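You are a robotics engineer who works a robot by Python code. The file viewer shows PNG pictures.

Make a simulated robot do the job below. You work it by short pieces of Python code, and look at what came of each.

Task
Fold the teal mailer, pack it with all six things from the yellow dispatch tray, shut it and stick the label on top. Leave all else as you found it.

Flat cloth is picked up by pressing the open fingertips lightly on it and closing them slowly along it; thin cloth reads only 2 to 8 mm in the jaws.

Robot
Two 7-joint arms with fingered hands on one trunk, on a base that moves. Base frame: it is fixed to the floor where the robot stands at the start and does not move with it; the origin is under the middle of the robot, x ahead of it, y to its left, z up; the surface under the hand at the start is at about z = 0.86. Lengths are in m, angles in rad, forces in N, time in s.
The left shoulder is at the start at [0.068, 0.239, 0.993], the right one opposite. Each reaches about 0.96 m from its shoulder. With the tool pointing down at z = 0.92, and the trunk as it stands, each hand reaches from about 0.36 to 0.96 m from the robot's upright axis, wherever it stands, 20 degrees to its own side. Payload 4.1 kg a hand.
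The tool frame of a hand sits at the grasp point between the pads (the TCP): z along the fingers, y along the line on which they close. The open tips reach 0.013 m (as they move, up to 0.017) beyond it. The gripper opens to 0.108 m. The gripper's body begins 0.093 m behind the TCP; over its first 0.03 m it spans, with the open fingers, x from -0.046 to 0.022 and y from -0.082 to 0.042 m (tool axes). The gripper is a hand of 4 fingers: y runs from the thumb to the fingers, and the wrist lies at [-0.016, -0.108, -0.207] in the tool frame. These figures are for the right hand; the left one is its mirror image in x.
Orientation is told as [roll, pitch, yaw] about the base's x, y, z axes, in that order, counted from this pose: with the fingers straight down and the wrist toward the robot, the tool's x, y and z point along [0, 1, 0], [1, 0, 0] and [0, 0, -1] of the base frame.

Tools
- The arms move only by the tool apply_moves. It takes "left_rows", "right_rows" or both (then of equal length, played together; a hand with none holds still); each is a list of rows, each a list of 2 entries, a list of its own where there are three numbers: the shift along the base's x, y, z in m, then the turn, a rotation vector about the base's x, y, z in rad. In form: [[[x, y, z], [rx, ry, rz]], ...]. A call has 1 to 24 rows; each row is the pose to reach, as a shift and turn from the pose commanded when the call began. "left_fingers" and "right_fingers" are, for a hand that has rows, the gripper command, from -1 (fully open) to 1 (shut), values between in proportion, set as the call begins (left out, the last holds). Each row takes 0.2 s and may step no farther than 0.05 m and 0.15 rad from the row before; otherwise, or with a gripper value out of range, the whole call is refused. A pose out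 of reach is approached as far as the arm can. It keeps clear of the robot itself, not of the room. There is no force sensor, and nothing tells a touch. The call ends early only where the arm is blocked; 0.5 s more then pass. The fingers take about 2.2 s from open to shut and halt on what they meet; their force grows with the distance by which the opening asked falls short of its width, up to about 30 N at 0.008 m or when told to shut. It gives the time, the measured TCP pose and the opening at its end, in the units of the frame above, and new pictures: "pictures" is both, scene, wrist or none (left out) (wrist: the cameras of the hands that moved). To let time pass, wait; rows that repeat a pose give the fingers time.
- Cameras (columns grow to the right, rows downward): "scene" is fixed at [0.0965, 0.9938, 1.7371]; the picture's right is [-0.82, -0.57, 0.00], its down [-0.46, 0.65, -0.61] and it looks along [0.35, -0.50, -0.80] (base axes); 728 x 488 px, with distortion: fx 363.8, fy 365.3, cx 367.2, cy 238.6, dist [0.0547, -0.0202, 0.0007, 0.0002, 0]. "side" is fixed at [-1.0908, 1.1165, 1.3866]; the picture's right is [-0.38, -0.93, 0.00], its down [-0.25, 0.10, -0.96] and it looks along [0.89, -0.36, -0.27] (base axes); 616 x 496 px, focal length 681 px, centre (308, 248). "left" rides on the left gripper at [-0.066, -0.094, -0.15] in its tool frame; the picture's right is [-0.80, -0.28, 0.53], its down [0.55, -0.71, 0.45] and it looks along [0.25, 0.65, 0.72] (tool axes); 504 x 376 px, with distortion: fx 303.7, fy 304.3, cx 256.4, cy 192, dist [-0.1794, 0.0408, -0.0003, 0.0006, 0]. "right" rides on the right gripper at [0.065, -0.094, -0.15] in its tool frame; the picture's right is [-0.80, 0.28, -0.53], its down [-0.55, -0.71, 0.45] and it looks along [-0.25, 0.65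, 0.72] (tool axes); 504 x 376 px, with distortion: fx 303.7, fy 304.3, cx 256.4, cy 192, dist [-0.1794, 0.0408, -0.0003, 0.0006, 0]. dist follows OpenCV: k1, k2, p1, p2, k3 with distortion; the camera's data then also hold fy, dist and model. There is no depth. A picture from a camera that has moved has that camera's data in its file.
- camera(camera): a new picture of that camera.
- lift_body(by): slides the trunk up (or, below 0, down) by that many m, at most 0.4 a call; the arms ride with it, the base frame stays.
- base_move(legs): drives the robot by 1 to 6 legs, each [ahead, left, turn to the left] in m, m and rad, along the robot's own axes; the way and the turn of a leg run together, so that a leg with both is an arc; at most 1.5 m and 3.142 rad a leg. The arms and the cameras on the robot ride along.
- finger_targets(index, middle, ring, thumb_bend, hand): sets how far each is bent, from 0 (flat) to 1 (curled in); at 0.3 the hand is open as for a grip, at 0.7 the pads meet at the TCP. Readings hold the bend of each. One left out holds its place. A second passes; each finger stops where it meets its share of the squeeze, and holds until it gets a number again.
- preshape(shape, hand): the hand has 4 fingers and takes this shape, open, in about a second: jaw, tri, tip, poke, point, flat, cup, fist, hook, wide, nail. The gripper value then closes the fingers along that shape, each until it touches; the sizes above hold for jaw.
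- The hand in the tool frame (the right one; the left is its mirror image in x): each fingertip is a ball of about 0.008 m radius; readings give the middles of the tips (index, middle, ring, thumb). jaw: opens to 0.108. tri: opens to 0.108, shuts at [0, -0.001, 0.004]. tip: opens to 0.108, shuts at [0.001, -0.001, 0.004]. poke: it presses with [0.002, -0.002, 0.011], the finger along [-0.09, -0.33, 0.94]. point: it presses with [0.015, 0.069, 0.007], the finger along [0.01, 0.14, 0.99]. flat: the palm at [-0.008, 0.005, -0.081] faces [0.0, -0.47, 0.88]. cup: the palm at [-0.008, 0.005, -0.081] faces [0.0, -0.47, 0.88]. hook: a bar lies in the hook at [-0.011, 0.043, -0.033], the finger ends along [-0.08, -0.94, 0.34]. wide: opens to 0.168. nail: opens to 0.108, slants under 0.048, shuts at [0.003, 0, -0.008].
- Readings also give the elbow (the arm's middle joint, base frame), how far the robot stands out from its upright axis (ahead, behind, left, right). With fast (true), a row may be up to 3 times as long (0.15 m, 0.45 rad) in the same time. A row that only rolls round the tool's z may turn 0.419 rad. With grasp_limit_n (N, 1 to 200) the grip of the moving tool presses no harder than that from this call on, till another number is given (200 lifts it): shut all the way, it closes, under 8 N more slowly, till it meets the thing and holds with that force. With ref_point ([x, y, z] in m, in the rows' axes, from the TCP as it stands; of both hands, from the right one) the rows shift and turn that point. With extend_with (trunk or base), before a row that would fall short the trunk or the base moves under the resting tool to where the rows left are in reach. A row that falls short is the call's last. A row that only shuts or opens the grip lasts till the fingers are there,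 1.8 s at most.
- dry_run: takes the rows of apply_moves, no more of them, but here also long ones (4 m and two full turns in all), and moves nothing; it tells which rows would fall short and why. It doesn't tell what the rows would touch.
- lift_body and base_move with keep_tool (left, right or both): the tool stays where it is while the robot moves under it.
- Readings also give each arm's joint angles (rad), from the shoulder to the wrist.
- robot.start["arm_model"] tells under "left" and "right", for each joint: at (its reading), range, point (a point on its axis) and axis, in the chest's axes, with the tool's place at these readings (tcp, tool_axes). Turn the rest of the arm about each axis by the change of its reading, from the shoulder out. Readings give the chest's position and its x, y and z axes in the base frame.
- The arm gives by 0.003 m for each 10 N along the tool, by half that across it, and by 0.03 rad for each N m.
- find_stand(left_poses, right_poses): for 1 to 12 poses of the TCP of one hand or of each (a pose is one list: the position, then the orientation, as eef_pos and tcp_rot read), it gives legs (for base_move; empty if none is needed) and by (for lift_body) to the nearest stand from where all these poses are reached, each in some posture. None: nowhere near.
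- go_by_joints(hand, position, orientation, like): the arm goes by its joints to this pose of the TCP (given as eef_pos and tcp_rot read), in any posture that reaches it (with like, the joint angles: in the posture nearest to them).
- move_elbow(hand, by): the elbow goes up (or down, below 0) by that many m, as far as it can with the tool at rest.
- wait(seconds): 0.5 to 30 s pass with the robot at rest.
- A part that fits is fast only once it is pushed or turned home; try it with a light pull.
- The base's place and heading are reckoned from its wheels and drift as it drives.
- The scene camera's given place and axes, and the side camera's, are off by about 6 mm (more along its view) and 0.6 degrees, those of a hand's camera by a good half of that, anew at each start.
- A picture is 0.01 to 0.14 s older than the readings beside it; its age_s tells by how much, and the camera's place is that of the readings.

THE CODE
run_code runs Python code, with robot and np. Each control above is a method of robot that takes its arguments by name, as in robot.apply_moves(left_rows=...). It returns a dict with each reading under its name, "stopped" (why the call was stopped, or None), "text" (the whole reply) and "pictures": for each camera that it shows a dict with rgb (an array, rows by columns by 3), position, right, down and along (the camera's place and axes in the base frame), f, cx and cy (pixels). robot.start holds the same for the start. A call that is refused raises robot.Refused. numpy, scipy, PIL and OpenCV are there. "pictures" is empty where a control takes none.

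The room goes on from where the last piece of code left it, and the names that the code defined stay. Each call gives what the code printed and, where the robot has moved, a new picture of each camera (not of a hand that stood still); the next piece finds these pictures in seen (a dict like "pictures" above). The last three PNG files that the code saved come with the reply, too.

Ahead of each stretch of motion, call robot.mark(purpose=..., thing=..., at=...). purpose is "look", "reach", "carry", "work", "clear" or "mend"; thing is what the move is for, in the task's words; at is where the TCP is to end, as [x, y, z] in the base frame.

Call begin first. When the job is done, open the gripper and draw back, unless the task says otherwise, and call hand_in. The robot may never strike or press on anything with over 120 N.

Request:
begin()

```text
The code runs in /workdir/runs/start0.
time_s: 0.0
left_eef_pos: [0.4287, 0.5209, 0.989]
left_tcp_rot: [0.0, 0.003, 0.0]
left_opening: 0.1074
left_shape: jaw
left_bend: [0.3, 0.3, 0.3, 0.3]
left_fingertips: [[-0.0087, 0.0614, 0.0038], [0.0099, 0.062, 0.0038], [0.0283, 0.0619, 0.0], [0.0071, -0.0611, 0.002]]
left_joint angles: [-0.075, 1.445, 0.817, 2.224, 1.564, -1.696, 0.548]
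left_elbow: [0.078, 0.6215, 0.9651]
right_eef_pos: [0.5446, 0.006, 1.0721]
right_tcp_rot: [-0.001, 0.002, -0.001]
right_opening: 0.1078
right_shape: jaw
right_bend: [0.3, 0.3, 0.3, 0.3]
right_fingertips: [[0.0094, 0.0612, 0.0045], [-0.01, 0.0617, 0.0032], [-0.0281, 0.0619, 0.0], [-0.0064, -0.0614, 0.0023]]
right_joint angles: [1.868, 0.738, -0.937, 1.651, -1.78, 1.833, -1.888]
right_elbow: [0.4265, -0.3279, 1.1801]
trunk travel left (down, up): [-0.5, 0.44]
robot x, y, heading: [-0.0006, 0.001, -0.001]
stands out: [0.627, 0.289, 0.697, 0.399]
chest position: [0.0028, 0.0022, 0.9944]
chest axes: [[1.0, 0.0, -0.0031], [0.0, 1.0, -0.0019], [0.0031, 0.0019, 1.0]]
at 0 s; pictures: scene, right, left, side
```

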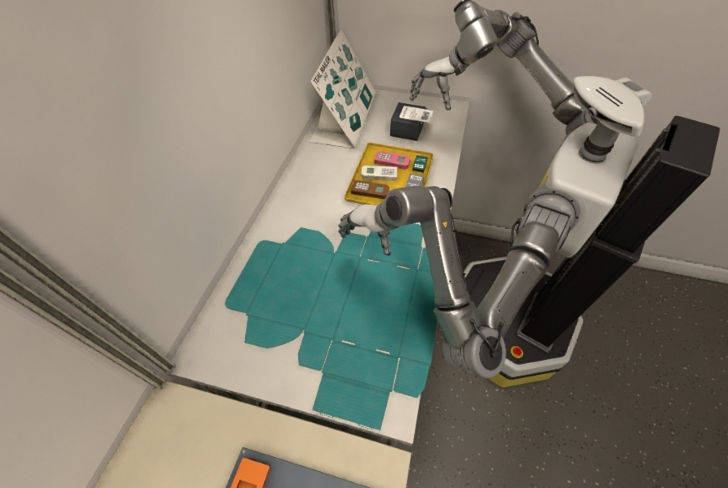

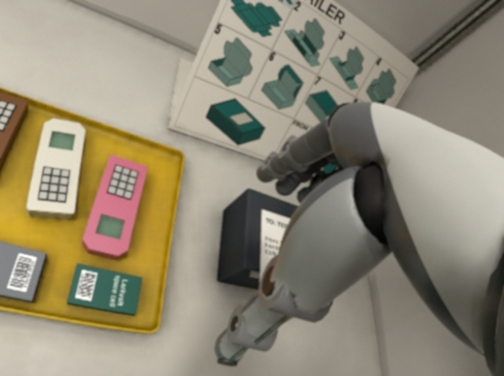

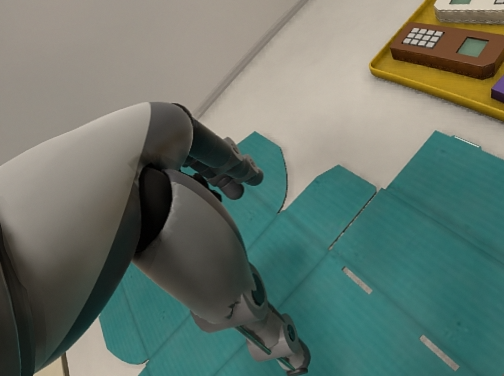

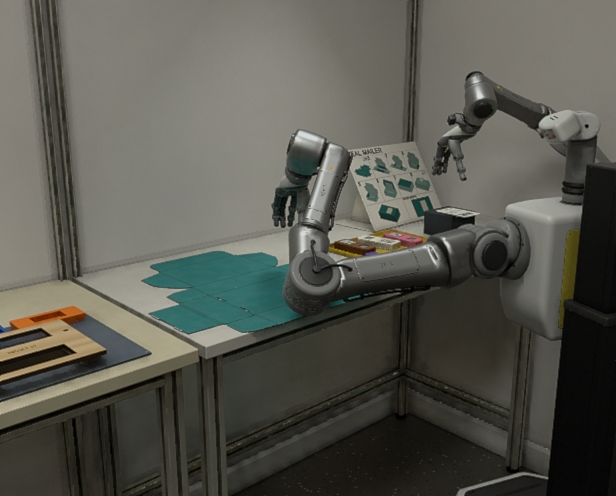

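```python
import numpy as np, cv2, json
from PIL import Image
S=robot.start
print(S.keys())
P=S['pictures']
for k,v in P.items():
    print(k,{a:(b if a!='rgb' else b.shape) for a,b in v.items()})
def save(name,img,box=None,sc=3):
    im=Image.fromarray(np.asarray(img).astype(np.uint8))
    if box: im=im.crop(box)
    im=im.resize((int(im.width*sc),int(im.height*sc)),Image.LANCZOS)
    im.save(name)
save('a.png',P['scene']['rgb'],(200,190,460,450),4)
save('b.png',P['scene']['rgb'],(290,20,470,220),5)
save('c.png',P['right']['rgb'],(150,0,440,180),4)
print(S['arm_model'])
```

```text
dict_keys(['stopped', 'text', 'time_s', 'left_eef_pos', 'left_tcp_rot', 'left_opening', 'left_shape', 'left_bend', 'left_fingertips', 'left_joint angles', 'left_elbow', 'right_eef_pos', 'right_tcp_rot', 'right_opening', 'right_shape', 'right_bend', 'right_fingertips', 'right_joint angles', 'right_elbow', 'trunk travel left (down, up)', 'robot x, y, heading', 'stands out', 'chest position', 'chest axes', 'pictures', 'arm_model'])
scene {'position': array([0.0965, 0.9938, 1.7371]), 'right': array([-0.8188, -0.5741,  0.    ]), 'down': array([-0.4565,  0.6511, -0.6064]), 'along': array([ 0.3481, -0.4965, -0.7952]), 'f': 363.8, 'cx': 367.2, 'cy': 238.6, 'fy': 365.3, 'dist': array([ 0.0547, -0.0202,  0.0007,  0.0002,  0.    ]), 'model': 'radial', 'age_s': 0.041, 'rgb': (488, 728, 3)}
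right {'position': array([0.4513, 0.0719, 1.224 ]), 'right': array([ 0.2834, -0.7979,  0.5321]), 'down': array([-0.7061, -0.549 , -0.4473]), 'along': array([ 0.649 , -0.2489, -0.7189]), 'f': 303.7, 'cx': 256.4, 'cy': 192.0, 'fy': 304.3, 'dist': array([-0.1794,  0.0408, -0.0003,  0.0006,  0.    ]), 'model': 'radial', 'age_s': 0.028, 'rgb': (376, 504, 3)}
left {'position': array([0.3359, 0.4549, 1.1414]), 'right': array([-0.283 , -0.799 , -0.5307]), 'down': array([-0.7066,  0.5477, -0.4478]), 'along': array([ 0.6485,  0.2482, -0.7196]), 'f': 303.7, 'cx': 256.4, 'cy': 192.0, 'fy': 304.3, 'dist': array([-0.1794,  0.0408, -0.0003,  0.0006,  0.    ]), 'model': 'radial', 'age_s': 0.019, 'rgb': (376, 504, 3)}
side {'position': array([-1.0908,  1.1165,  1.3866]), 'right': array([-0.3778, -0.9259,  0.    ]), 'down': array([-0.2466,  0.1006, -0.9639]), 'along': array([ 0.8924, -0.3641, -0.2664]), 'f': 681.4, 'cx': 308.0, 'cy': 248.0, 'age_s': 0.059, 'rgb': (496, 616, 3)}
{'left': {'at': [-0.07522, 1.44443, 0.81751, 2.22407, 1.56294, -1.69611, 0.54751], 'range': [[-1.15192, 2.96706], [-0.40143, 2.56563], [-2.56563, 2.56563], [0.03491, 2.51327], [-2.86234, 2.86234], [-2.00713, 2.00713], [-3.00197, 3.00197]], 'point': [[0.0669, 0.1638, 0.0008], [0.0653, 0.2373, 0.001], [0.0618, 0.3513, -0.0131], [0.0766, 0.6205, -0.0248], [0.153, 0.5926, 0.0496], [0.3143, 0.5318, 0.2075], [0.3476, 0.532, 0.1637]], 'axis': [[0.0009, -0.9548, -0.2973], [0.9974, 0.0224, -0.0687], [0.0307, -0.9919, 0.1231], [0.6828, -0.0691, -0.7274], [-0.5984, 0.5183, -0.611], [-0.4139, -0.8529, -0.3182], [-0.6058, -0.0029, 0.7956]], 'slides': [False, False, False, False, False, False, False], 'tcp': [0.4236, 0.5164, 0.001], 'tool_axes': [[-0.0004, 1.0, 0.0033], [1.0, 0.0004, 0.005], [0.005, 0.0033, -1.0]]}, 'right': {'at':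 [1.8668, 0.73827, -0.93707, 1.65178, -1.77989, 1.8326, -1.88775], 'range': [[-1.15192, 2.96706], [-0.40143, 2.56563], [-2.56563, 2.56563], [0.03491, 2.51327], [-2.86234, 2.86234], [-2.00713, 2.00713], [-3.00197, 3.00197]], 'point': [[0.0669, -0.1676, 0.0002], [0.0877, -0.2329, 0.027], [0.187, -0.2706, 0.0706], [0.4236, -0.3303, 0.1857], [0.46, -0.2415, 0.24], [0.4292, -0.0153, 0.2903], [0.4625, -0.0152, 0.2466]], 'axis': [[-0.0009, -0.9559, 0.2937], [0.2946, -0.2809, -0.9134], [0.8649, -0.3281, 0.3799], [-0.478, -0.3076, 0.8227], [0.0827, 0.9168, 0.3908], [-0.7562, 0.3131, -0.5745], [0.6056, 0.0023, -0.7958]], 'slides': [False, False, False, False, False, False, False], 'tcp': [0.5384, 0.0015, 0.0839], 'tool_axes': [[-0.0001, 1.0, 0.0028], [1.0, 0.0001, 0.0047], [0.0047, 0.0028, -1.0]]}}
at 0 s; pictures: a.png, b.png, c.png
```

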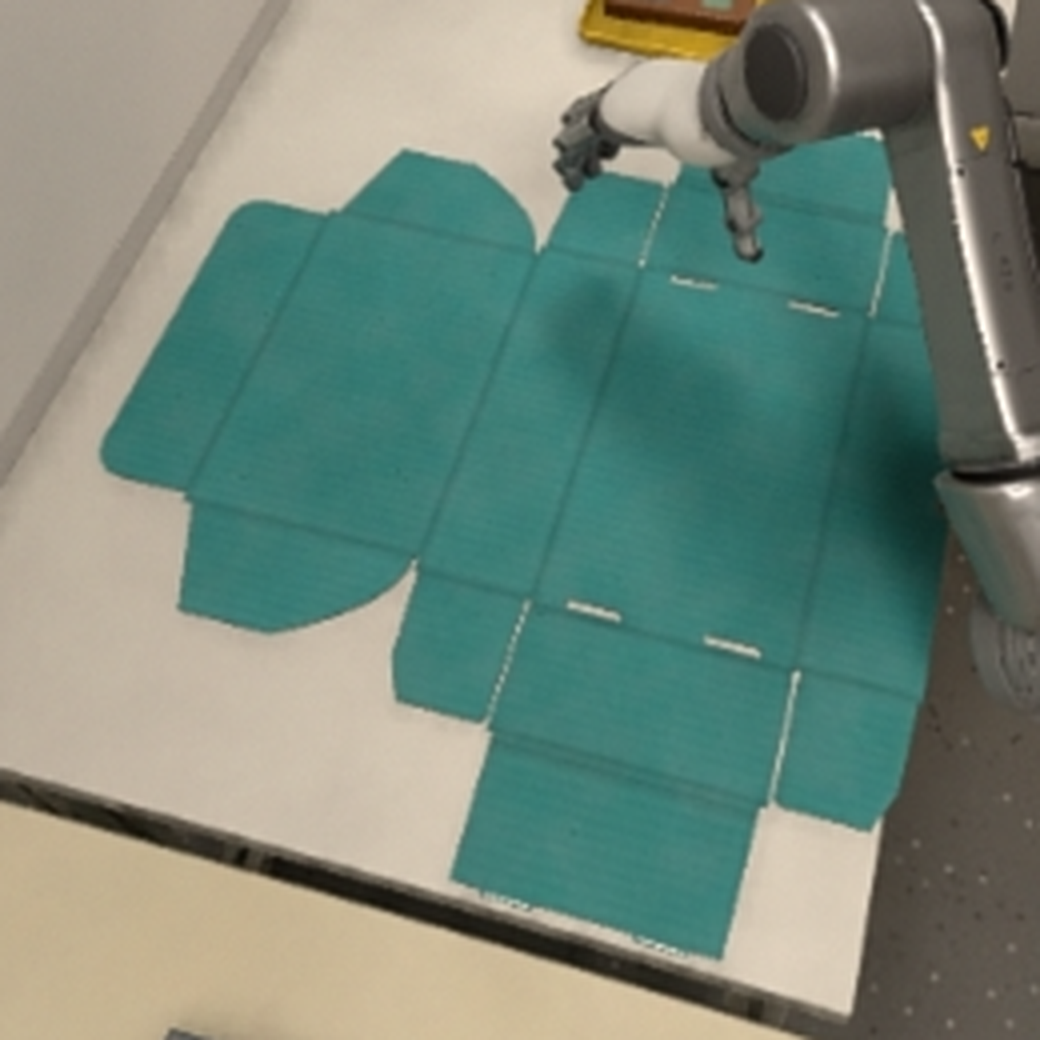

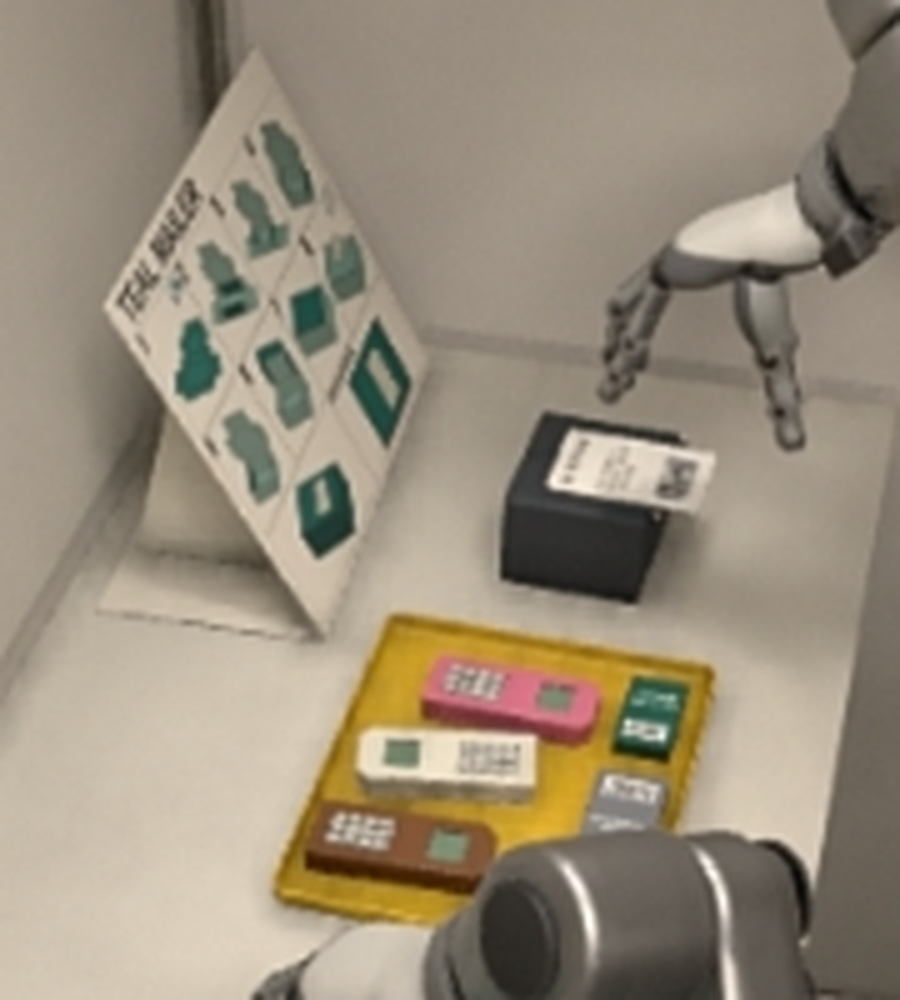

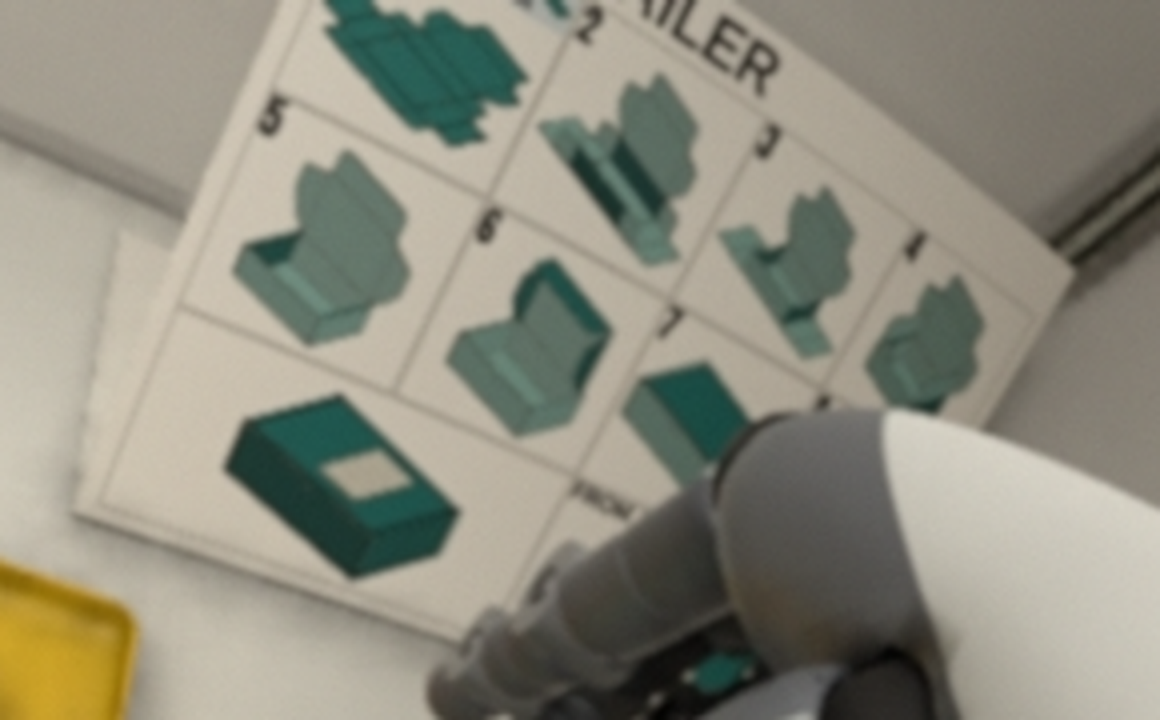

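```python
from scipy.spatial.transform import Rotation as Rot
def Kd(c):
    K=np.array([[c['f'],0,c['cx']],[0,c.get('fy',c['f']),c['cy']],[0,0,1.]])
    d=np.array(c.get('dist',np.zeros(5)),float)
    return K,d
def Rc(c): return np.array([c['right'],c['down'],c['along']],float)
def proj(c,pts):
    pts=np.asarray(pts,float); sh=pts.shape[:-1]
    q=(pts.reshape(-1,3)-c['position'])@Rc(c).T
    K,d=Kd(c)
    x=q[:,0]/q[:,2]; y=q[:,1]/q[:,2]; r2=x*x+y*y
    k=1+d[0]*r2+d[1]*r2*r2+d[4]*r2**3
    xd=x*k+2*d[2]*x*y+d[3]*(r2+2*x*x); yd=y*k+d[2]*(r2+2*y*y)+2*d[3]*x*y
    uv=np.stack([K[0,0]*xd+K[0,2],K[1,1]*yd+K[1,2]],1)
    uv[(q[:,2]<=0.01)|(r2>2.2)]=-1e4
    return uv.reshape(sh+(2,))
def ray(c,uv):
    K,d=Kd(c)
    n=cv2.undistortPointsIter(np.array(uv,float).reshape(1,1,2),K,d,None,None,(cv2.TERM_CRITERIA_COUNT|cv2.TERM_CRITERIA_EPS,100,1e-9))[0,0]
    v=np.array([n[0],n[1],1.])@Rc(c)
    return v/np.linalg.norm(v)
def onz(c,uv,z):
    v=ray(c,uv); return c['position']+v*(z-c['position'][2])/v[2]
def tri(obs):
    A=np.zeros((3,3)); b=np.zeros(3)
    for c,uv in obs:
        v=ray(c,uv); M=np.eye(3)-np.outer(v,v); A+=M; b+=M@c['position']
    p=np.linalg.solve(A,b)
    return p,[np.round(proj(c,p)-uv,1) for c,uv in obs]
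def ortho(c,z,xr,yr,res=0.001,grid=0.05,name=None):
    xs=np.arange(xr[1],xr[0],-res); ys=np.arange(yr[1],yr[0],-res)
    X,Y=np.meshgrid(xs,ys,indexing='ij')
    uv=proj(c,np.stack([X,Y,np.full_like(X,z)],-1)).astype(np.float32)
    im=cv2.remap(np.asarray(c['rgb']).astype(np.uint8),uv[...,0],uv[...,1],cv2.INTER_CUBIC)
    if grid:
        ov=im.copy()
        for x in np.arange(np.ceil(xr[0]/grid)*grid,xr[1],grid):
            r=int(round((xr[1]-x)/res)); cv2.line(ov,(0,r),(im.shape[1],r),(255,0,0),1); cv2.putText(im,'%.2f'%x,(2,r-2),0,0.4,(255,255,0),1);cv2.putText(ov,'%.2f'%x,(2,r-2),0,0.4,(255,255,0),1)
        for y in np.arange(np.ceil(yr[0]/grid)*grid,yr[1],grid):
            q=int(round((yr[1]-y)/res)); cv2.line(ov,(q,0),(q,im.shape[0]),(255,0,0),1); cv2.putText(im,'%.2f'%y,(q+2,12),0,0.4,(255,255,0),1);cv2.putText(ov,'%.2f'%y,(q+2,12),0,0.4,(255,255,0),1)
        im=cv2.addWeighted(im,0.7,ov,0.3,0)
    if name: Image.fromarray(im).save(name)
    return im
def avg(cam,n=6):
    acc=None
    for i in range(n):
        r=robot.camera(camera=cam); c=r['pictures'][cam]
        acc=c['rgb'].astype(float) if acc is None else acc+c['rgb']
    c=dict(c); c['rgb']=(acc/n).round().astype(np.uint8); return c
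C0={k:avg(k,6) for k in ['scene','left','right','side']}
ortho(C0['scene'],0.86,(0.2,0.95),(-0.3,1.0),name='a.png')
ortho(C0['left'],0.86,(0.2,0.95),(-0.1,1.0),name='b.png')
ortho(C0['right'],0.86,(0.2,0.95),(-0.4,0.5),name='c.png')
```

```text
at 0 s; pictures: a.png, b.png, c.png
```

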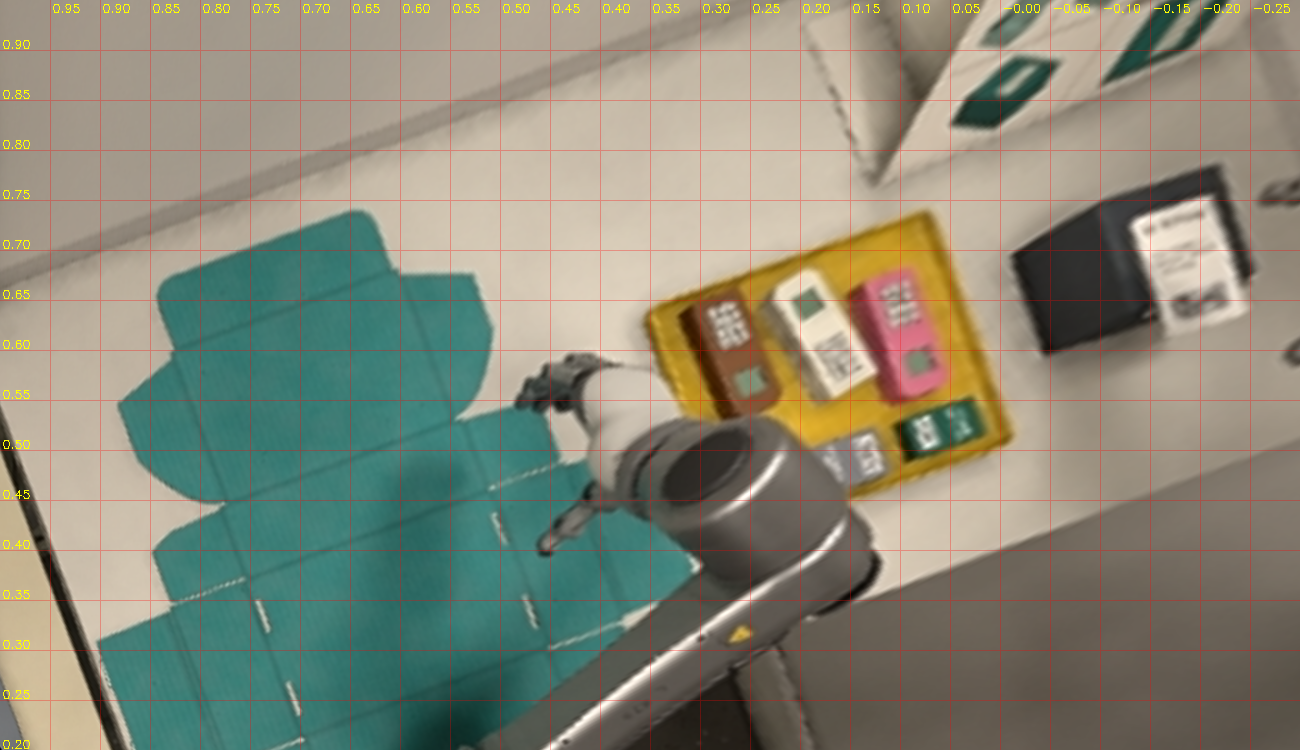

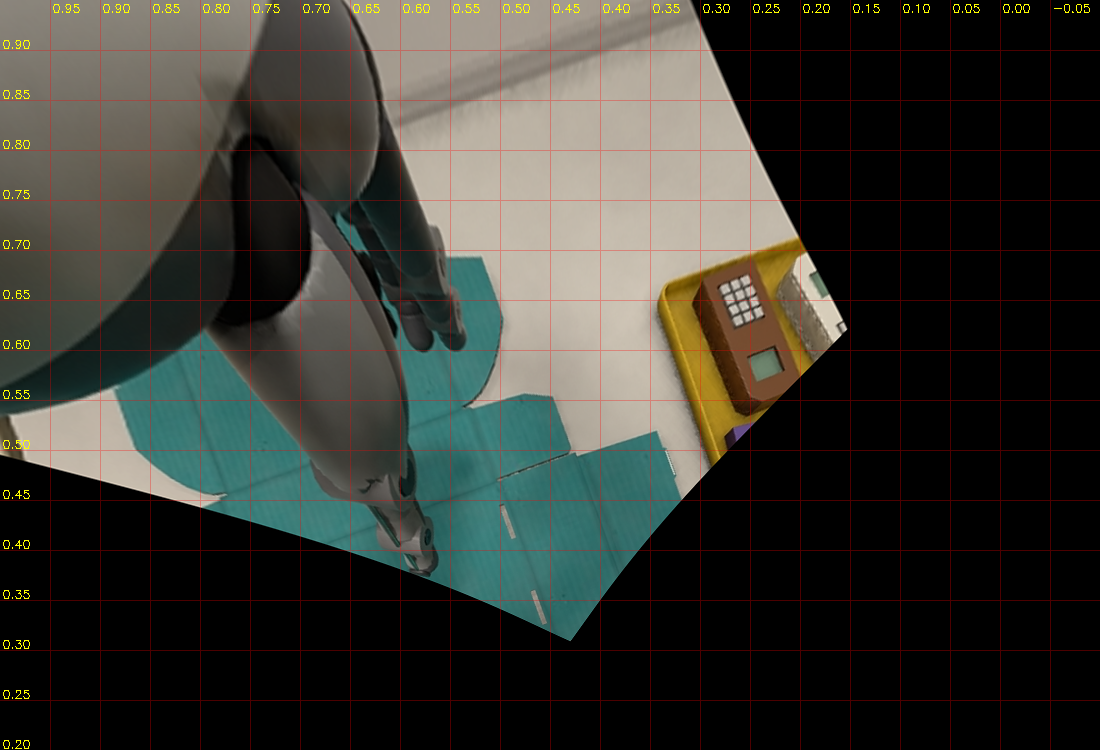

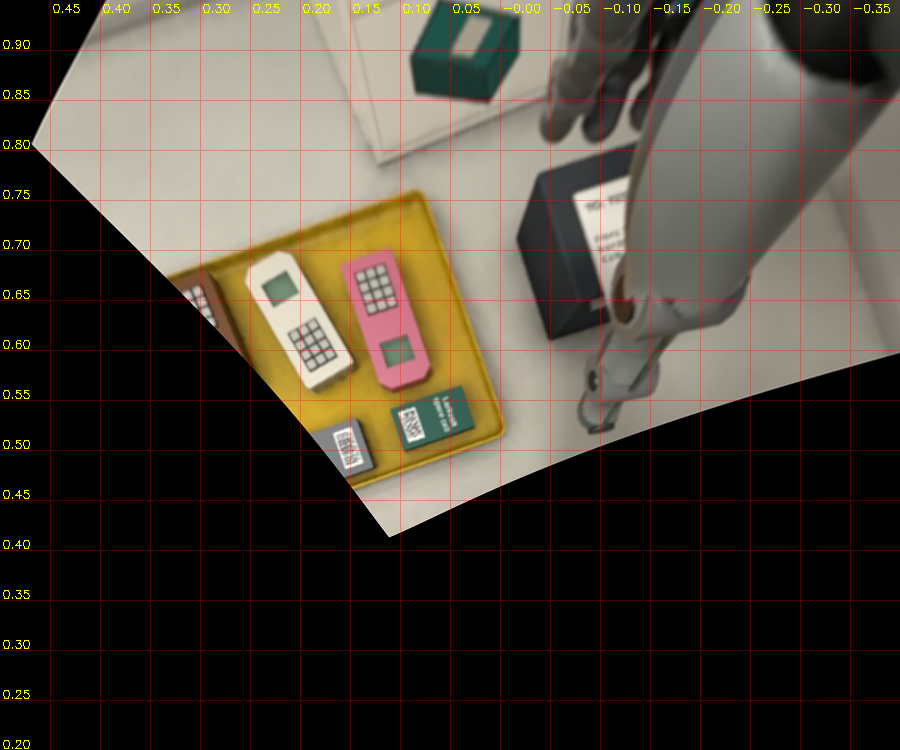

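```python
def zoom(c,box,sc,name,step=10,pts=None,lines=None,gamma=1.0):
    img=np.asarray(c['rgb']).astype(np.uint8)
    if gamma!=1: img=(255*(img/255.)**gamma).astype(np.uint8)
    x0,y0,x1,y1=box
    M=np.array([[sc,0,-x0*sc],[0,sc,-y0*sc]],float)
    im=cv2.warpAffine(img,M,(int((x1-x0)*sc),int((y1-y0)*sc)),flags=cv2.INTER_CUBIC)
    if step:
        for u in range(int(np.ceil(x0/step)*step),x1,step):
            cv2.line(im,(int((u-x0)*sc),0),(int((u-x0)*sc),8),(255,0,0),1); cv2.putText(im,str(u),(int((u-x0)*sc)-10,20),0,0.35,(255,0,0),1)
        for v in range(int(np.ceil(y0/step)*step),y1,step):
            cv2.line(im,(0,int((v-y0)*sc)),(8,int((v-y0)*sc)),(255,0,0),1); cv2.putText(im,str(v),(10,int((v-y0)*sc)+4),0,0.35,(255,0,0),1)
    if pts is not None:
        for p in pts:
            uv=proj(c,np.array(p)); cv2.circle(im,(int(round((uv[0]-x0)*sc)),int(round((uv[1]-y0)*sc))),3,(255,0,255),-1)
    if lines is not None:
        for L in lines:
            L=np.array(L,float); Q=np.concatenate([np.linspace(L[i],L[i+1],12) for i in range(len(L)-1)])
            uv=proj(c,Q); ok=uv[:,0]>-5e3
            q=((uv[ok]-[x0,y0])*sc*16).round().astype(np.int32)
            if len(q)>1: cv2.polylines(im,[q],False,(255,255,0),1,cv2.LINE_AA,4)
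    if name: Image.fromarray(im).save(name)
    return im
zoom(C0['scene'],(215,210,445,440),5,'a.png')
zoom(C0['left'],(200,0,504,376),3,'b.png',20)
zoom(C0['side'],(120,130,500,370),3.5,'c.png',20)
```

```text
at 0 s; pictures: a.png, b.png, c.png
```

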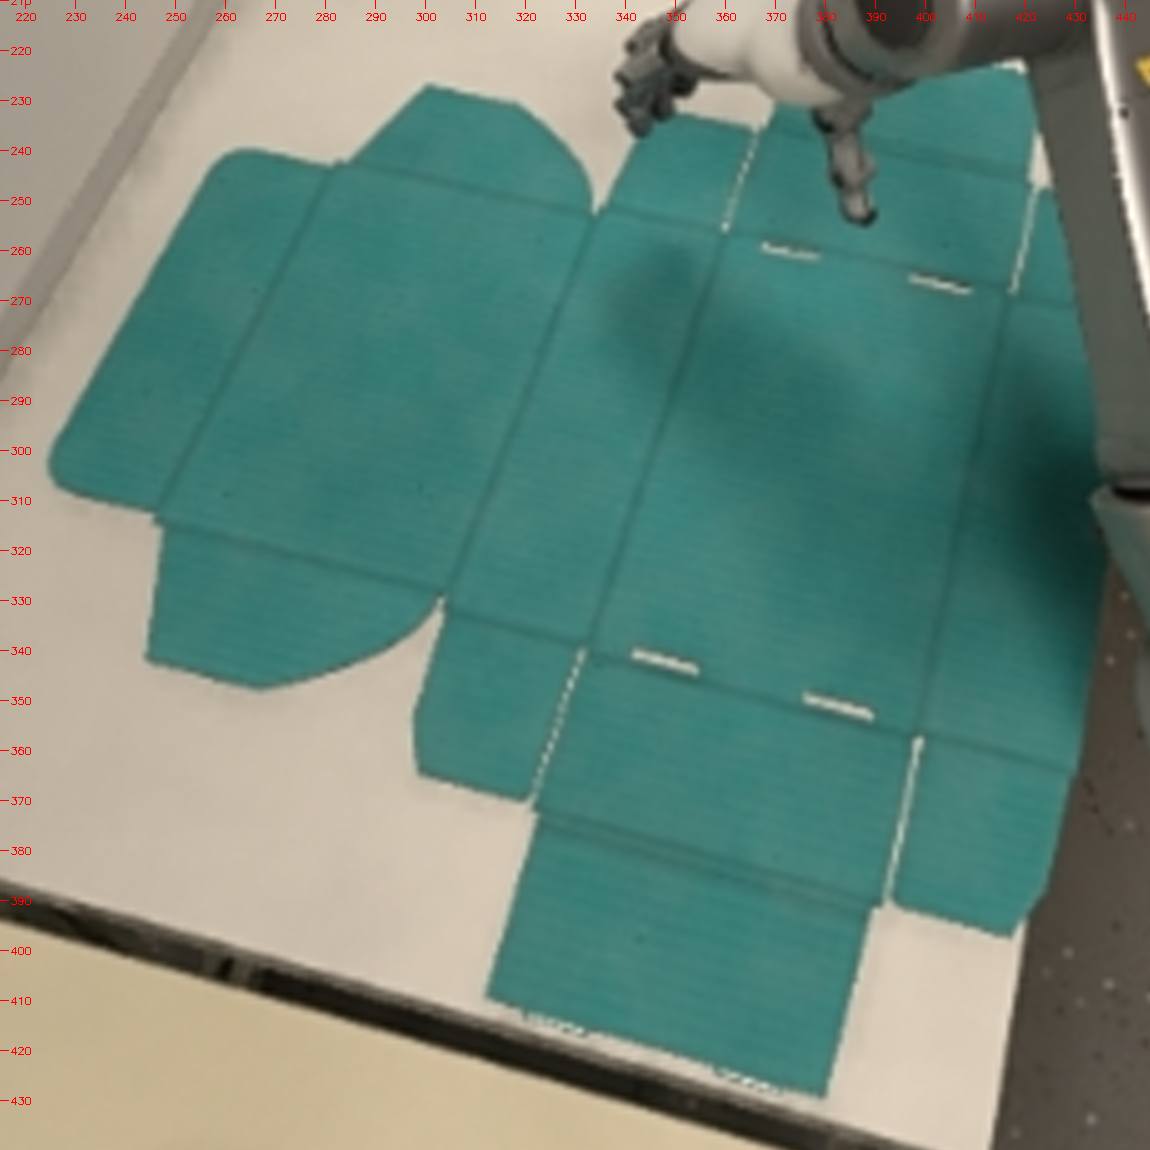

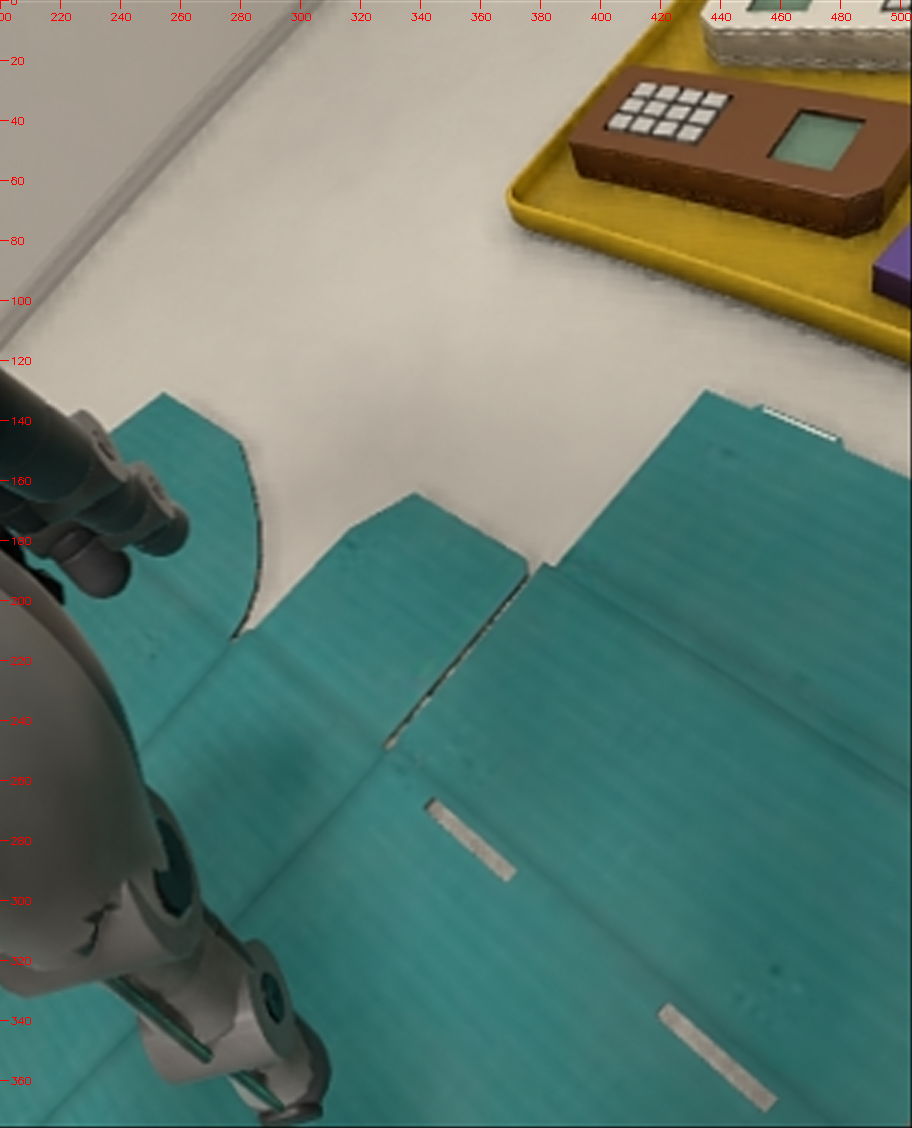

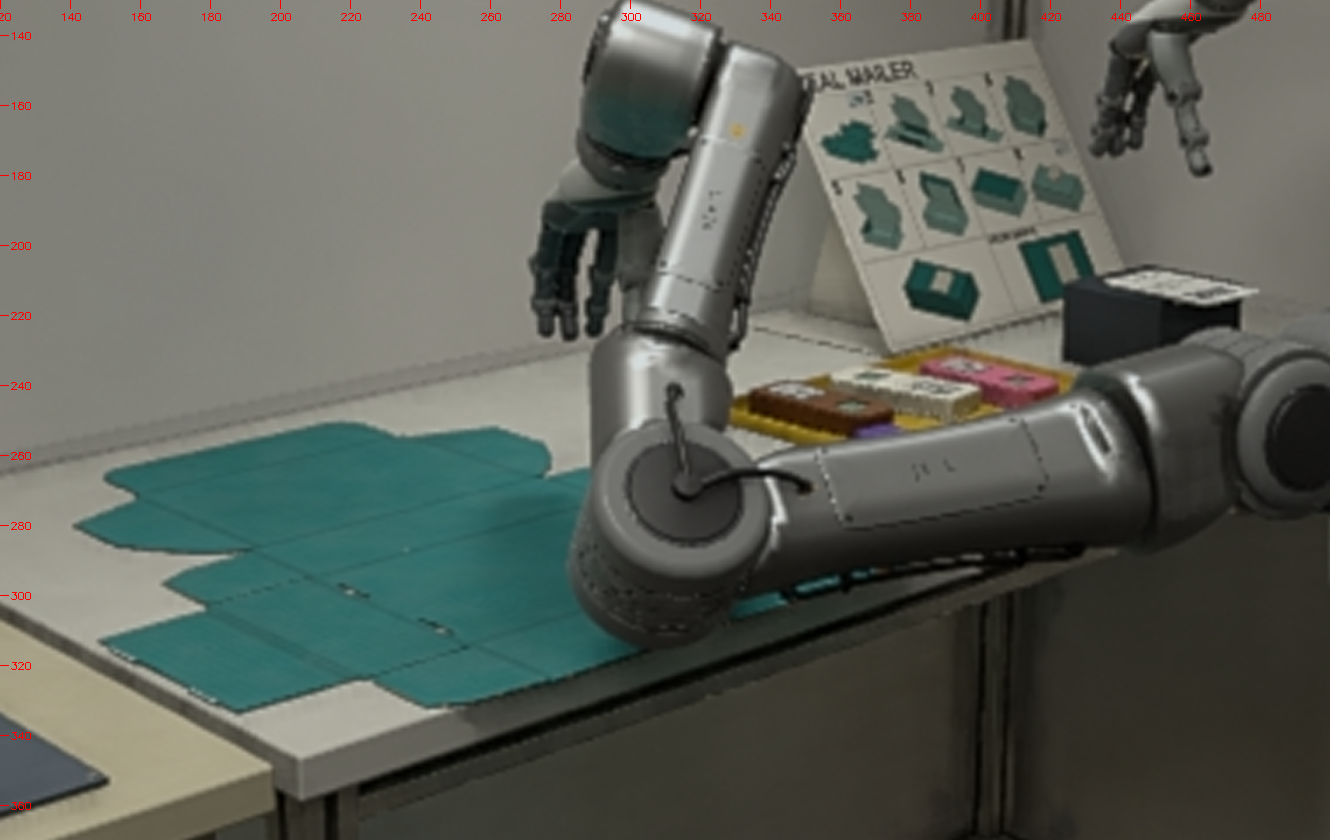

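```python
R0=np.array([[0,1,0],[1,0,0],[0,0,-1.]]).T  # columns: tool x,y,z in base
def Rtool(rpy): return Rot.from_euler('xyz',rpy).as_matrix()@R0
def tipsW(r,h):
    return np.array(r[h+'_eef_pos'])+np.array(r[h+'_fingertips'])@Rtool(r[h+'_tcp_rot']).T
T=np.vstack([tipsW(S,'left'),tipsW(S,'right')])
zoom(C0['scene'],(325,50,465,265),6,'a.png',pts=T)
zoom(C0['right'],(0,0,420,376),3,'b.png',20,pts=T)
zoom(C0['side'],(260,110,500,270),6,'c.png',10,pts=T)
```

```text
at 0 s; pictures: a.png, b.png, c.png
```

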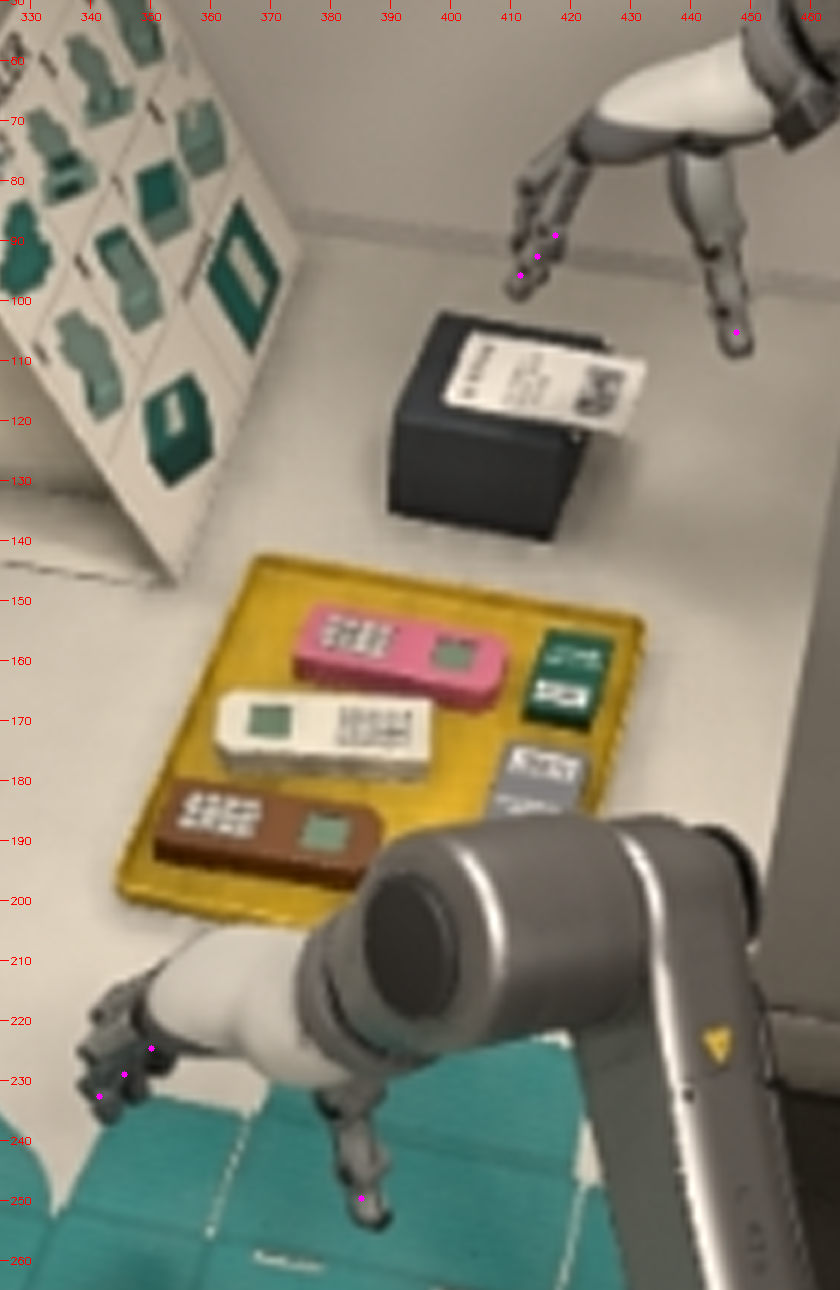

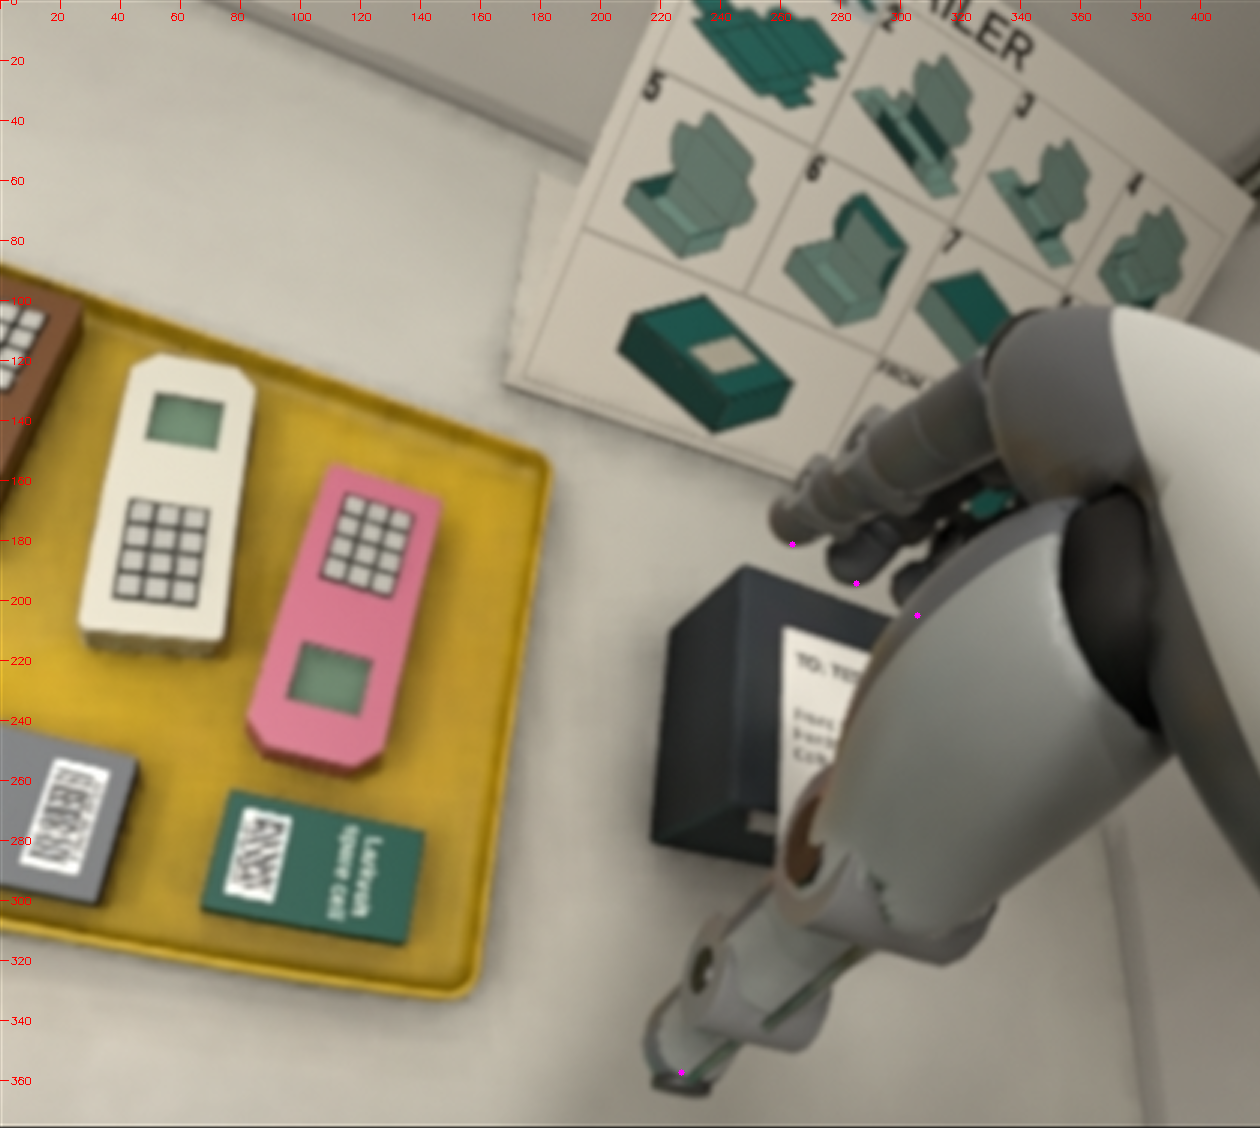

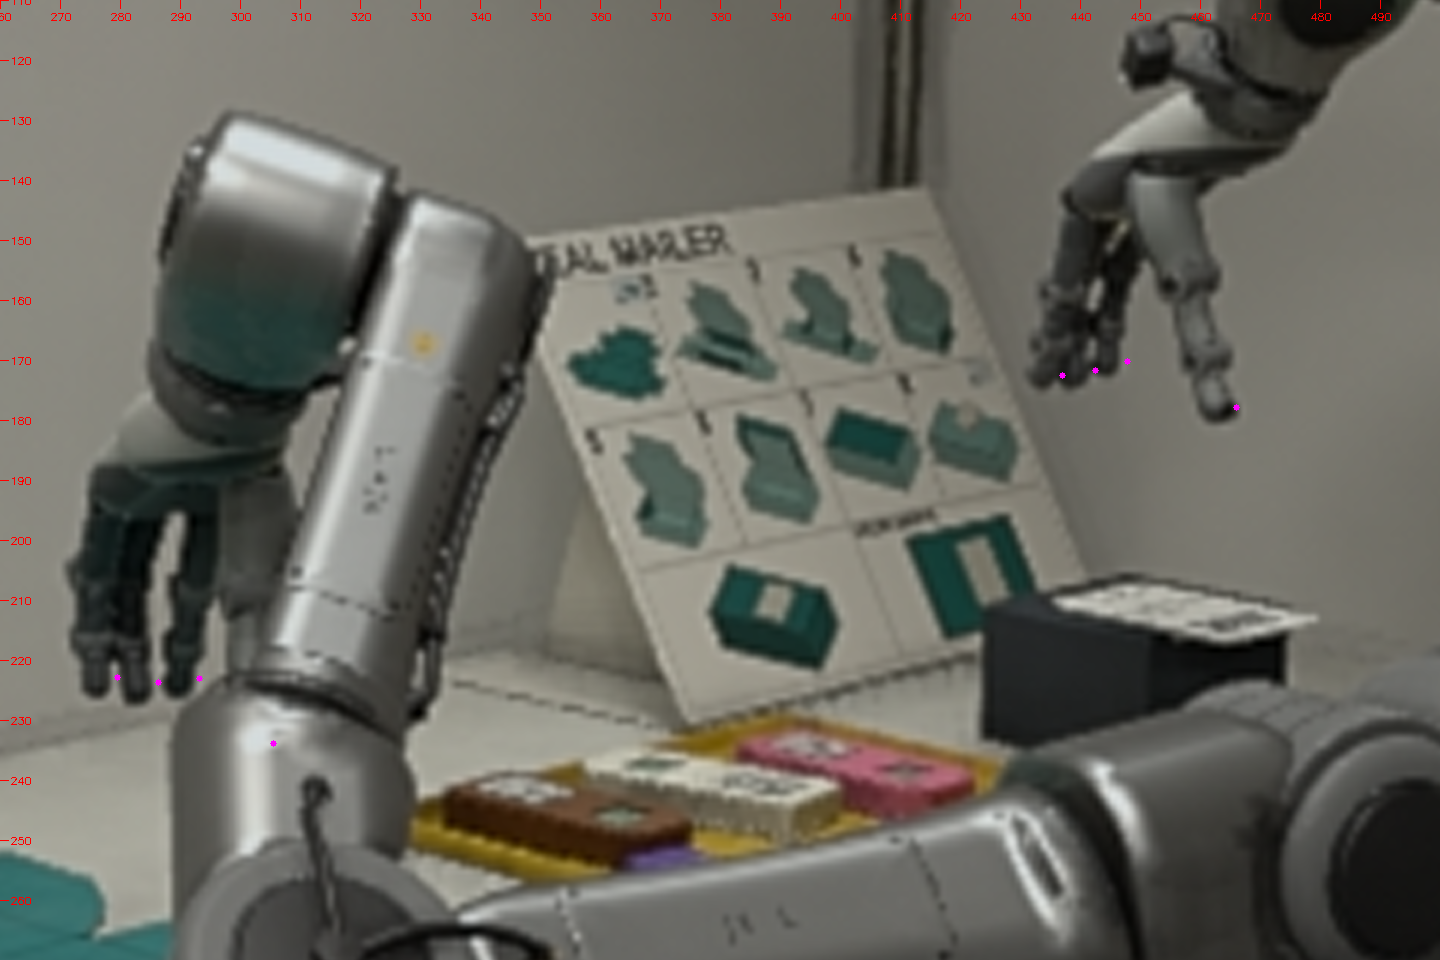

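```python
from scipy.optimize import least_squares
def adj(c,p):
    # p: rotvec(3) in camera axes, shift(3) in camera axes
    R=Rc(c); U,_,Vt=np.linalg.svd(R); R=U@Vt
    R2=Rot.from_rotvec(p[:3]).as_matrix()@R
    d=dict(c); d['position']=np.array(c['position'])+np.array(p[3:6])@R
    d['right'],d['down'],d['along']=R2; return d
flat={'A':dict(scene=(300.6,227.0),left=(254.7,131.0),side=(261.4,252.3)),
'B':dict(scene=(319,230.8),left=(281,147),side=(274.9,256.9)),
'earBR':dict(scene=(366,236),left=(376.3,186.7)),
'slitBR':dict(scene=(359.8,256.6),left=(328.7,249.3)),
's1':dict(scene=(373,260.2),left=(356.7,279.7)),
's2':dict(scene=(402.8,266.8),left=(439,352.7)),
's3':dict(scene=(348,342),side=(220.9,298.9)),
's4':dict(scene=(382.6,351),side=(244.3,309.1)),
'inLB':dict(scene=(312.2,409.4),side=(148.3,313.1)),
'inLF':dict(scene=(380.2,429.8),side=(188.9,333.4)),
'wingL':dict(scene=(244.2,342),side=(141.1,280.3)),
'earFL':dict(scene=(417.4,397.6),side=(242.3,331.7)),
'earBL':dict(scene=(298.6,364.8),side=(166.3,296.9)),
'card':dict(scene=(354.5,147.3),right=(167.3,127.3),side=(375,231.2)),
'dFL':dict(scene=(416.8,140.2),right=(217,280.3)),
'dBL':dict(scene=(389.7,135.3),right=(223,210.7),side=(424,233.5))}
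free={'pinkS':dict(scene=(400.7,158.8),right=(109.7,226.3),side=(411.2,238.2)),
'pinkK':dict(scene=(384.3,155.8),right=(122.3,181.7)),
'whiteS':dict(scene=(370,170.2),right=(61.7,140.3),side=(369.2,237.2)),
'whiteK':dict(scene=(387.5,171),right=(53.7,184)),
'brownS':dict(scene=(379.3,188.5),left=(472,47),side=(363.5,245.5)),
'brownK':dict(scene=(361.5,185.5),left=(422.3,37.7)),
'label':dict(scene=(399,117.3),right=(261.3,208.7),side=(435.5,210.7)),
'greenB':dict(scene=(418.5,165.7),right=(86,285)),
'grayB':dict(scene=(415.8,177.3),right=(21.7,272.3))}
known=[('scene',T[4],(411.2,97.8)),('scene',T[7],(447.7,107.5)),('scene',T[3],(386.8,252.2)),('scene',T[2],(342.7,234.5)),
('side',T[4],(433.5,172.5)),('side',T[5],(439,172.3)),('side',T[6],(444.2,170.5)),('side',T[7],(462.8,177.5)),('side',T[2],(276,223.8)),('side',T[1],(282.7,224.8)),('side',T[0],(289.7,224)),
('right',T[4],(265,173.3)),('right',T[5],(285.7,185.7)),('right',T[7],(226.7,347.7)),
('left',T[0],(254,176.7)),('left',T[1],(234,190)),('left',T[3],(299,358.3))]
cams=['scene','side','left','right']
fk=list(flat); gk=list(free)
x0=np.concatenate([np.zeros(24),[0.86],np.concatenate([onz(C0['scene'],flat[k]['scene'],0.86)[:2] for k in fk]),np.concatenate([tri([(C0[c],uv) for c,uv in free[k].items()])[0] for k in gk])])
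def res(x):
    cs={c:adj(C0[c],x[6*i:6*i+6]) for i,c in enumerate(cams)}
    r=[]
    for i,c in enumerate(cams):
        s=1 if i<2 else 0.6
        r+=list(x[6*i:6*i+3]/(0.008*s))+list(x[6*i+3:6*i+6]/(np.array([0.005,0.005,0.01])*s))
    z=x[24]; r.append((z-0.86)/0.006)
    for j,k in enumerate(fk):
        p=np.r_[x[25+2*j:27+2*j],z+(0.0015 if j<13 else 0)]
        for c,uv in flat[k].items(): r+=list((proj(cs[c],p)-uv)/0.5)
    o=25+2*len(fk)
    for j,k in enumerate(gk):
        p=x[o+3*j:o+3*j+3]
        for c,uv in free[k].items(): r+=list((proj(cs[c],p)-uv)/0.5)
    for c,p,uv in known: r+=list((proj(cs[c],p)-uv)/(0.7 if c in cams[:2] else 2))
    return np.array(r)
sol=least_squares(res,x0,loss='soft_l1')
x=sol.x; print(np.round(x[:24].reshape(4,6),4),x[24],np.sqrt(np.mean(res(x)**2)))
cov=np.linalg.inv(sol.jac.T@sol.jac); print('sd z',np.sqrt(cov[24,24]))
CAL={c:x[6*i:6*i+6].copy() for i,c in enumerate(cams)}
for j,k in enumerate(fk): print(k,np.round(x[25+2*j:27+2*j],4))
o=25+2*len(fk)
for j,k in enumerate(gk): print(k,np.round(x[o+3*j:o+3*j+3],4))
print(np.round(res(x)[25:],1))
```

```text
[[-0.0037  0.003  -0.0083 -0.0013 -0.0025 -0.0031]
 [-0.0034 -0.0033 -0.0053  0.003   0.0032  0.0073]
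 [ 0.0017 -0.0022 -0.0012 -0.0057  0.0032  0.0055]
 [ 0.0125 -0.0009 -0.0012 -0.0002  0.0037  0.0012]] 0.8612570962244469 0.5410241810632739
sd z 0.0012452861432801087
A [0.686  0.5244]
B [0.6275 0.5029]
earBR [0.5003 0.4368]
slitBR [0.4693 0.5096]
s1 [0.4289 0.4993]
s2 [0.3444 0.469 ]
s3 [0.3431 0.7369]
s4 [0.2597 0.7072]
inLB [0.3171 0.9047]
inLF [0.1704 0.8512]
wingL [0.5561 0.8819]
earFL [0.137  0.7502]
earBL [0.4071 0.8485]
card [0.7741 0.1161]
dFL [ 0.602  -0.0519]
dBL [ 0.701  -0.0201]
pinkS [0.583  0.0967 0.8835]
pinkK [0.64   0.1154 0.883 ]
whiteS [0.6415 0.2044 0.8826]
whiteK [0.5895 0.1749 0.8826]
brownS [0.564  0.2633 0.8836]
brownK [0.6215 0.2848 0.8827]
label [ 0.6848 -0.0469  0.9335]
greenB [0.5167 0.0839 0.8753]
grayB [0.4944 0.1435 0.8786]
[-0.6  0.   0.4  0.3 -0.1 -0.8  0.5  0.1 -0.7 -0.   1.2 -1.2 -1.6 -1.4
  0.2  0.4 -0.4 -0.8  0.   0.2 -0.1  0.1  0.  -0.   0.9  0.2 -0.1 -0.1
 -0.3  0.1  0.3  0.3 -0.4  0.3  0.5 -0.  -0.2  0.2  0.3  0.   0.5 -0.5
 -0.8  0.2  0.1 -0.  -0.1 -0.1  0.  -0.1 -0.1  0.2 -0.2  0.2  0.2 -0.
 -0.3  0.2  0.2  0.4 -0.8  1.2 -0.3 -0.  -0.   0.1  1.2  0.3  0.  -0.2
 -0.2 -1.4  0.2  0.3  0.  -0.2  0.2  0.   0.4  0.4  0.1 -0.1  0.2 -0.6
 -0.1 -0.2  0.1  0.8 -0.4 -0.2 -0.1  0.1  0.   0.4  0.1 -0.2 -0.3  0.2
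 -0.1  0.5  0.  -0.2 -0.6 -0.8 -0.1  0.6 -0.9 -0.2  0.3  0.1  0.  -0.1
 -0.3 -0.1 -0.   0.1  0.8  0.6  0.2 -0.3  0.  -0.7  0.6  0.9  0.3  0.4
  0.4 -0.6  0.5 -0.1 -0.1  0.6 -0.3  0.1 -0.  -0.2 -0.1  0.1 -0.5 -0.4
 -0.2 -0.1  0.2  0.1  0.3  0.   0.3  0.1 -1.5 -0.5]
at 0 s; pictures: none, as the robot has not moved
```

```python
ZT=0.861
def cal(c,name): return adj(c,CAL[name])
D0={k:cal(C0[k],k) for k in C0}
pt={k:x[25+2*j:27+2*j] for j,k in enumerate(fk)}
cen=(pt['s1']+pt['s2']+pt['s3']+pt['s4'])/4
dv=(pt['s3']+pt['s4']-pt['s1']-pt['s2']); yaw=np.arctan2(dv[1],dv[0])-np.pi/2
print(cen,yaw,np.degrees(yaw),np.linalg.norm(dv)/2)
def Rz(a): return Rot.from_rotvec([0,0,a]).as_matrix()
def inframe(c,org,yaw):
    d=dict(c); R=Rz(yaw)
    d['position']=(np.array(c['position'])-np.r_[org[:2],ZT])@R
    for k in ['right','down','along']: d[k]=np.array(c[k])@R
    return d
B0={k:inframe(D0[k],cen,yaw) for k in D0}
ortho(B0['scene'],0.002,(-0.22,0.48),(-0.36,0.36),res=0.0006,name='a.png')
ortho(B0['left'],0.002,(-0.1,0.36),(-0.36,0.1),res=0.0004,name='b.png',grid=0.02)
ortho(B0['scene'],0.0,(-0.22,0.48),(-1.0,0.4),res=0.001,name='c.png')
```

```text
[0.34403482 0.60310666] 0.344114915008195 19.716332297472604 0.2527426844734822
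at 0 s; pictures: a.png, b.png, c.png
```

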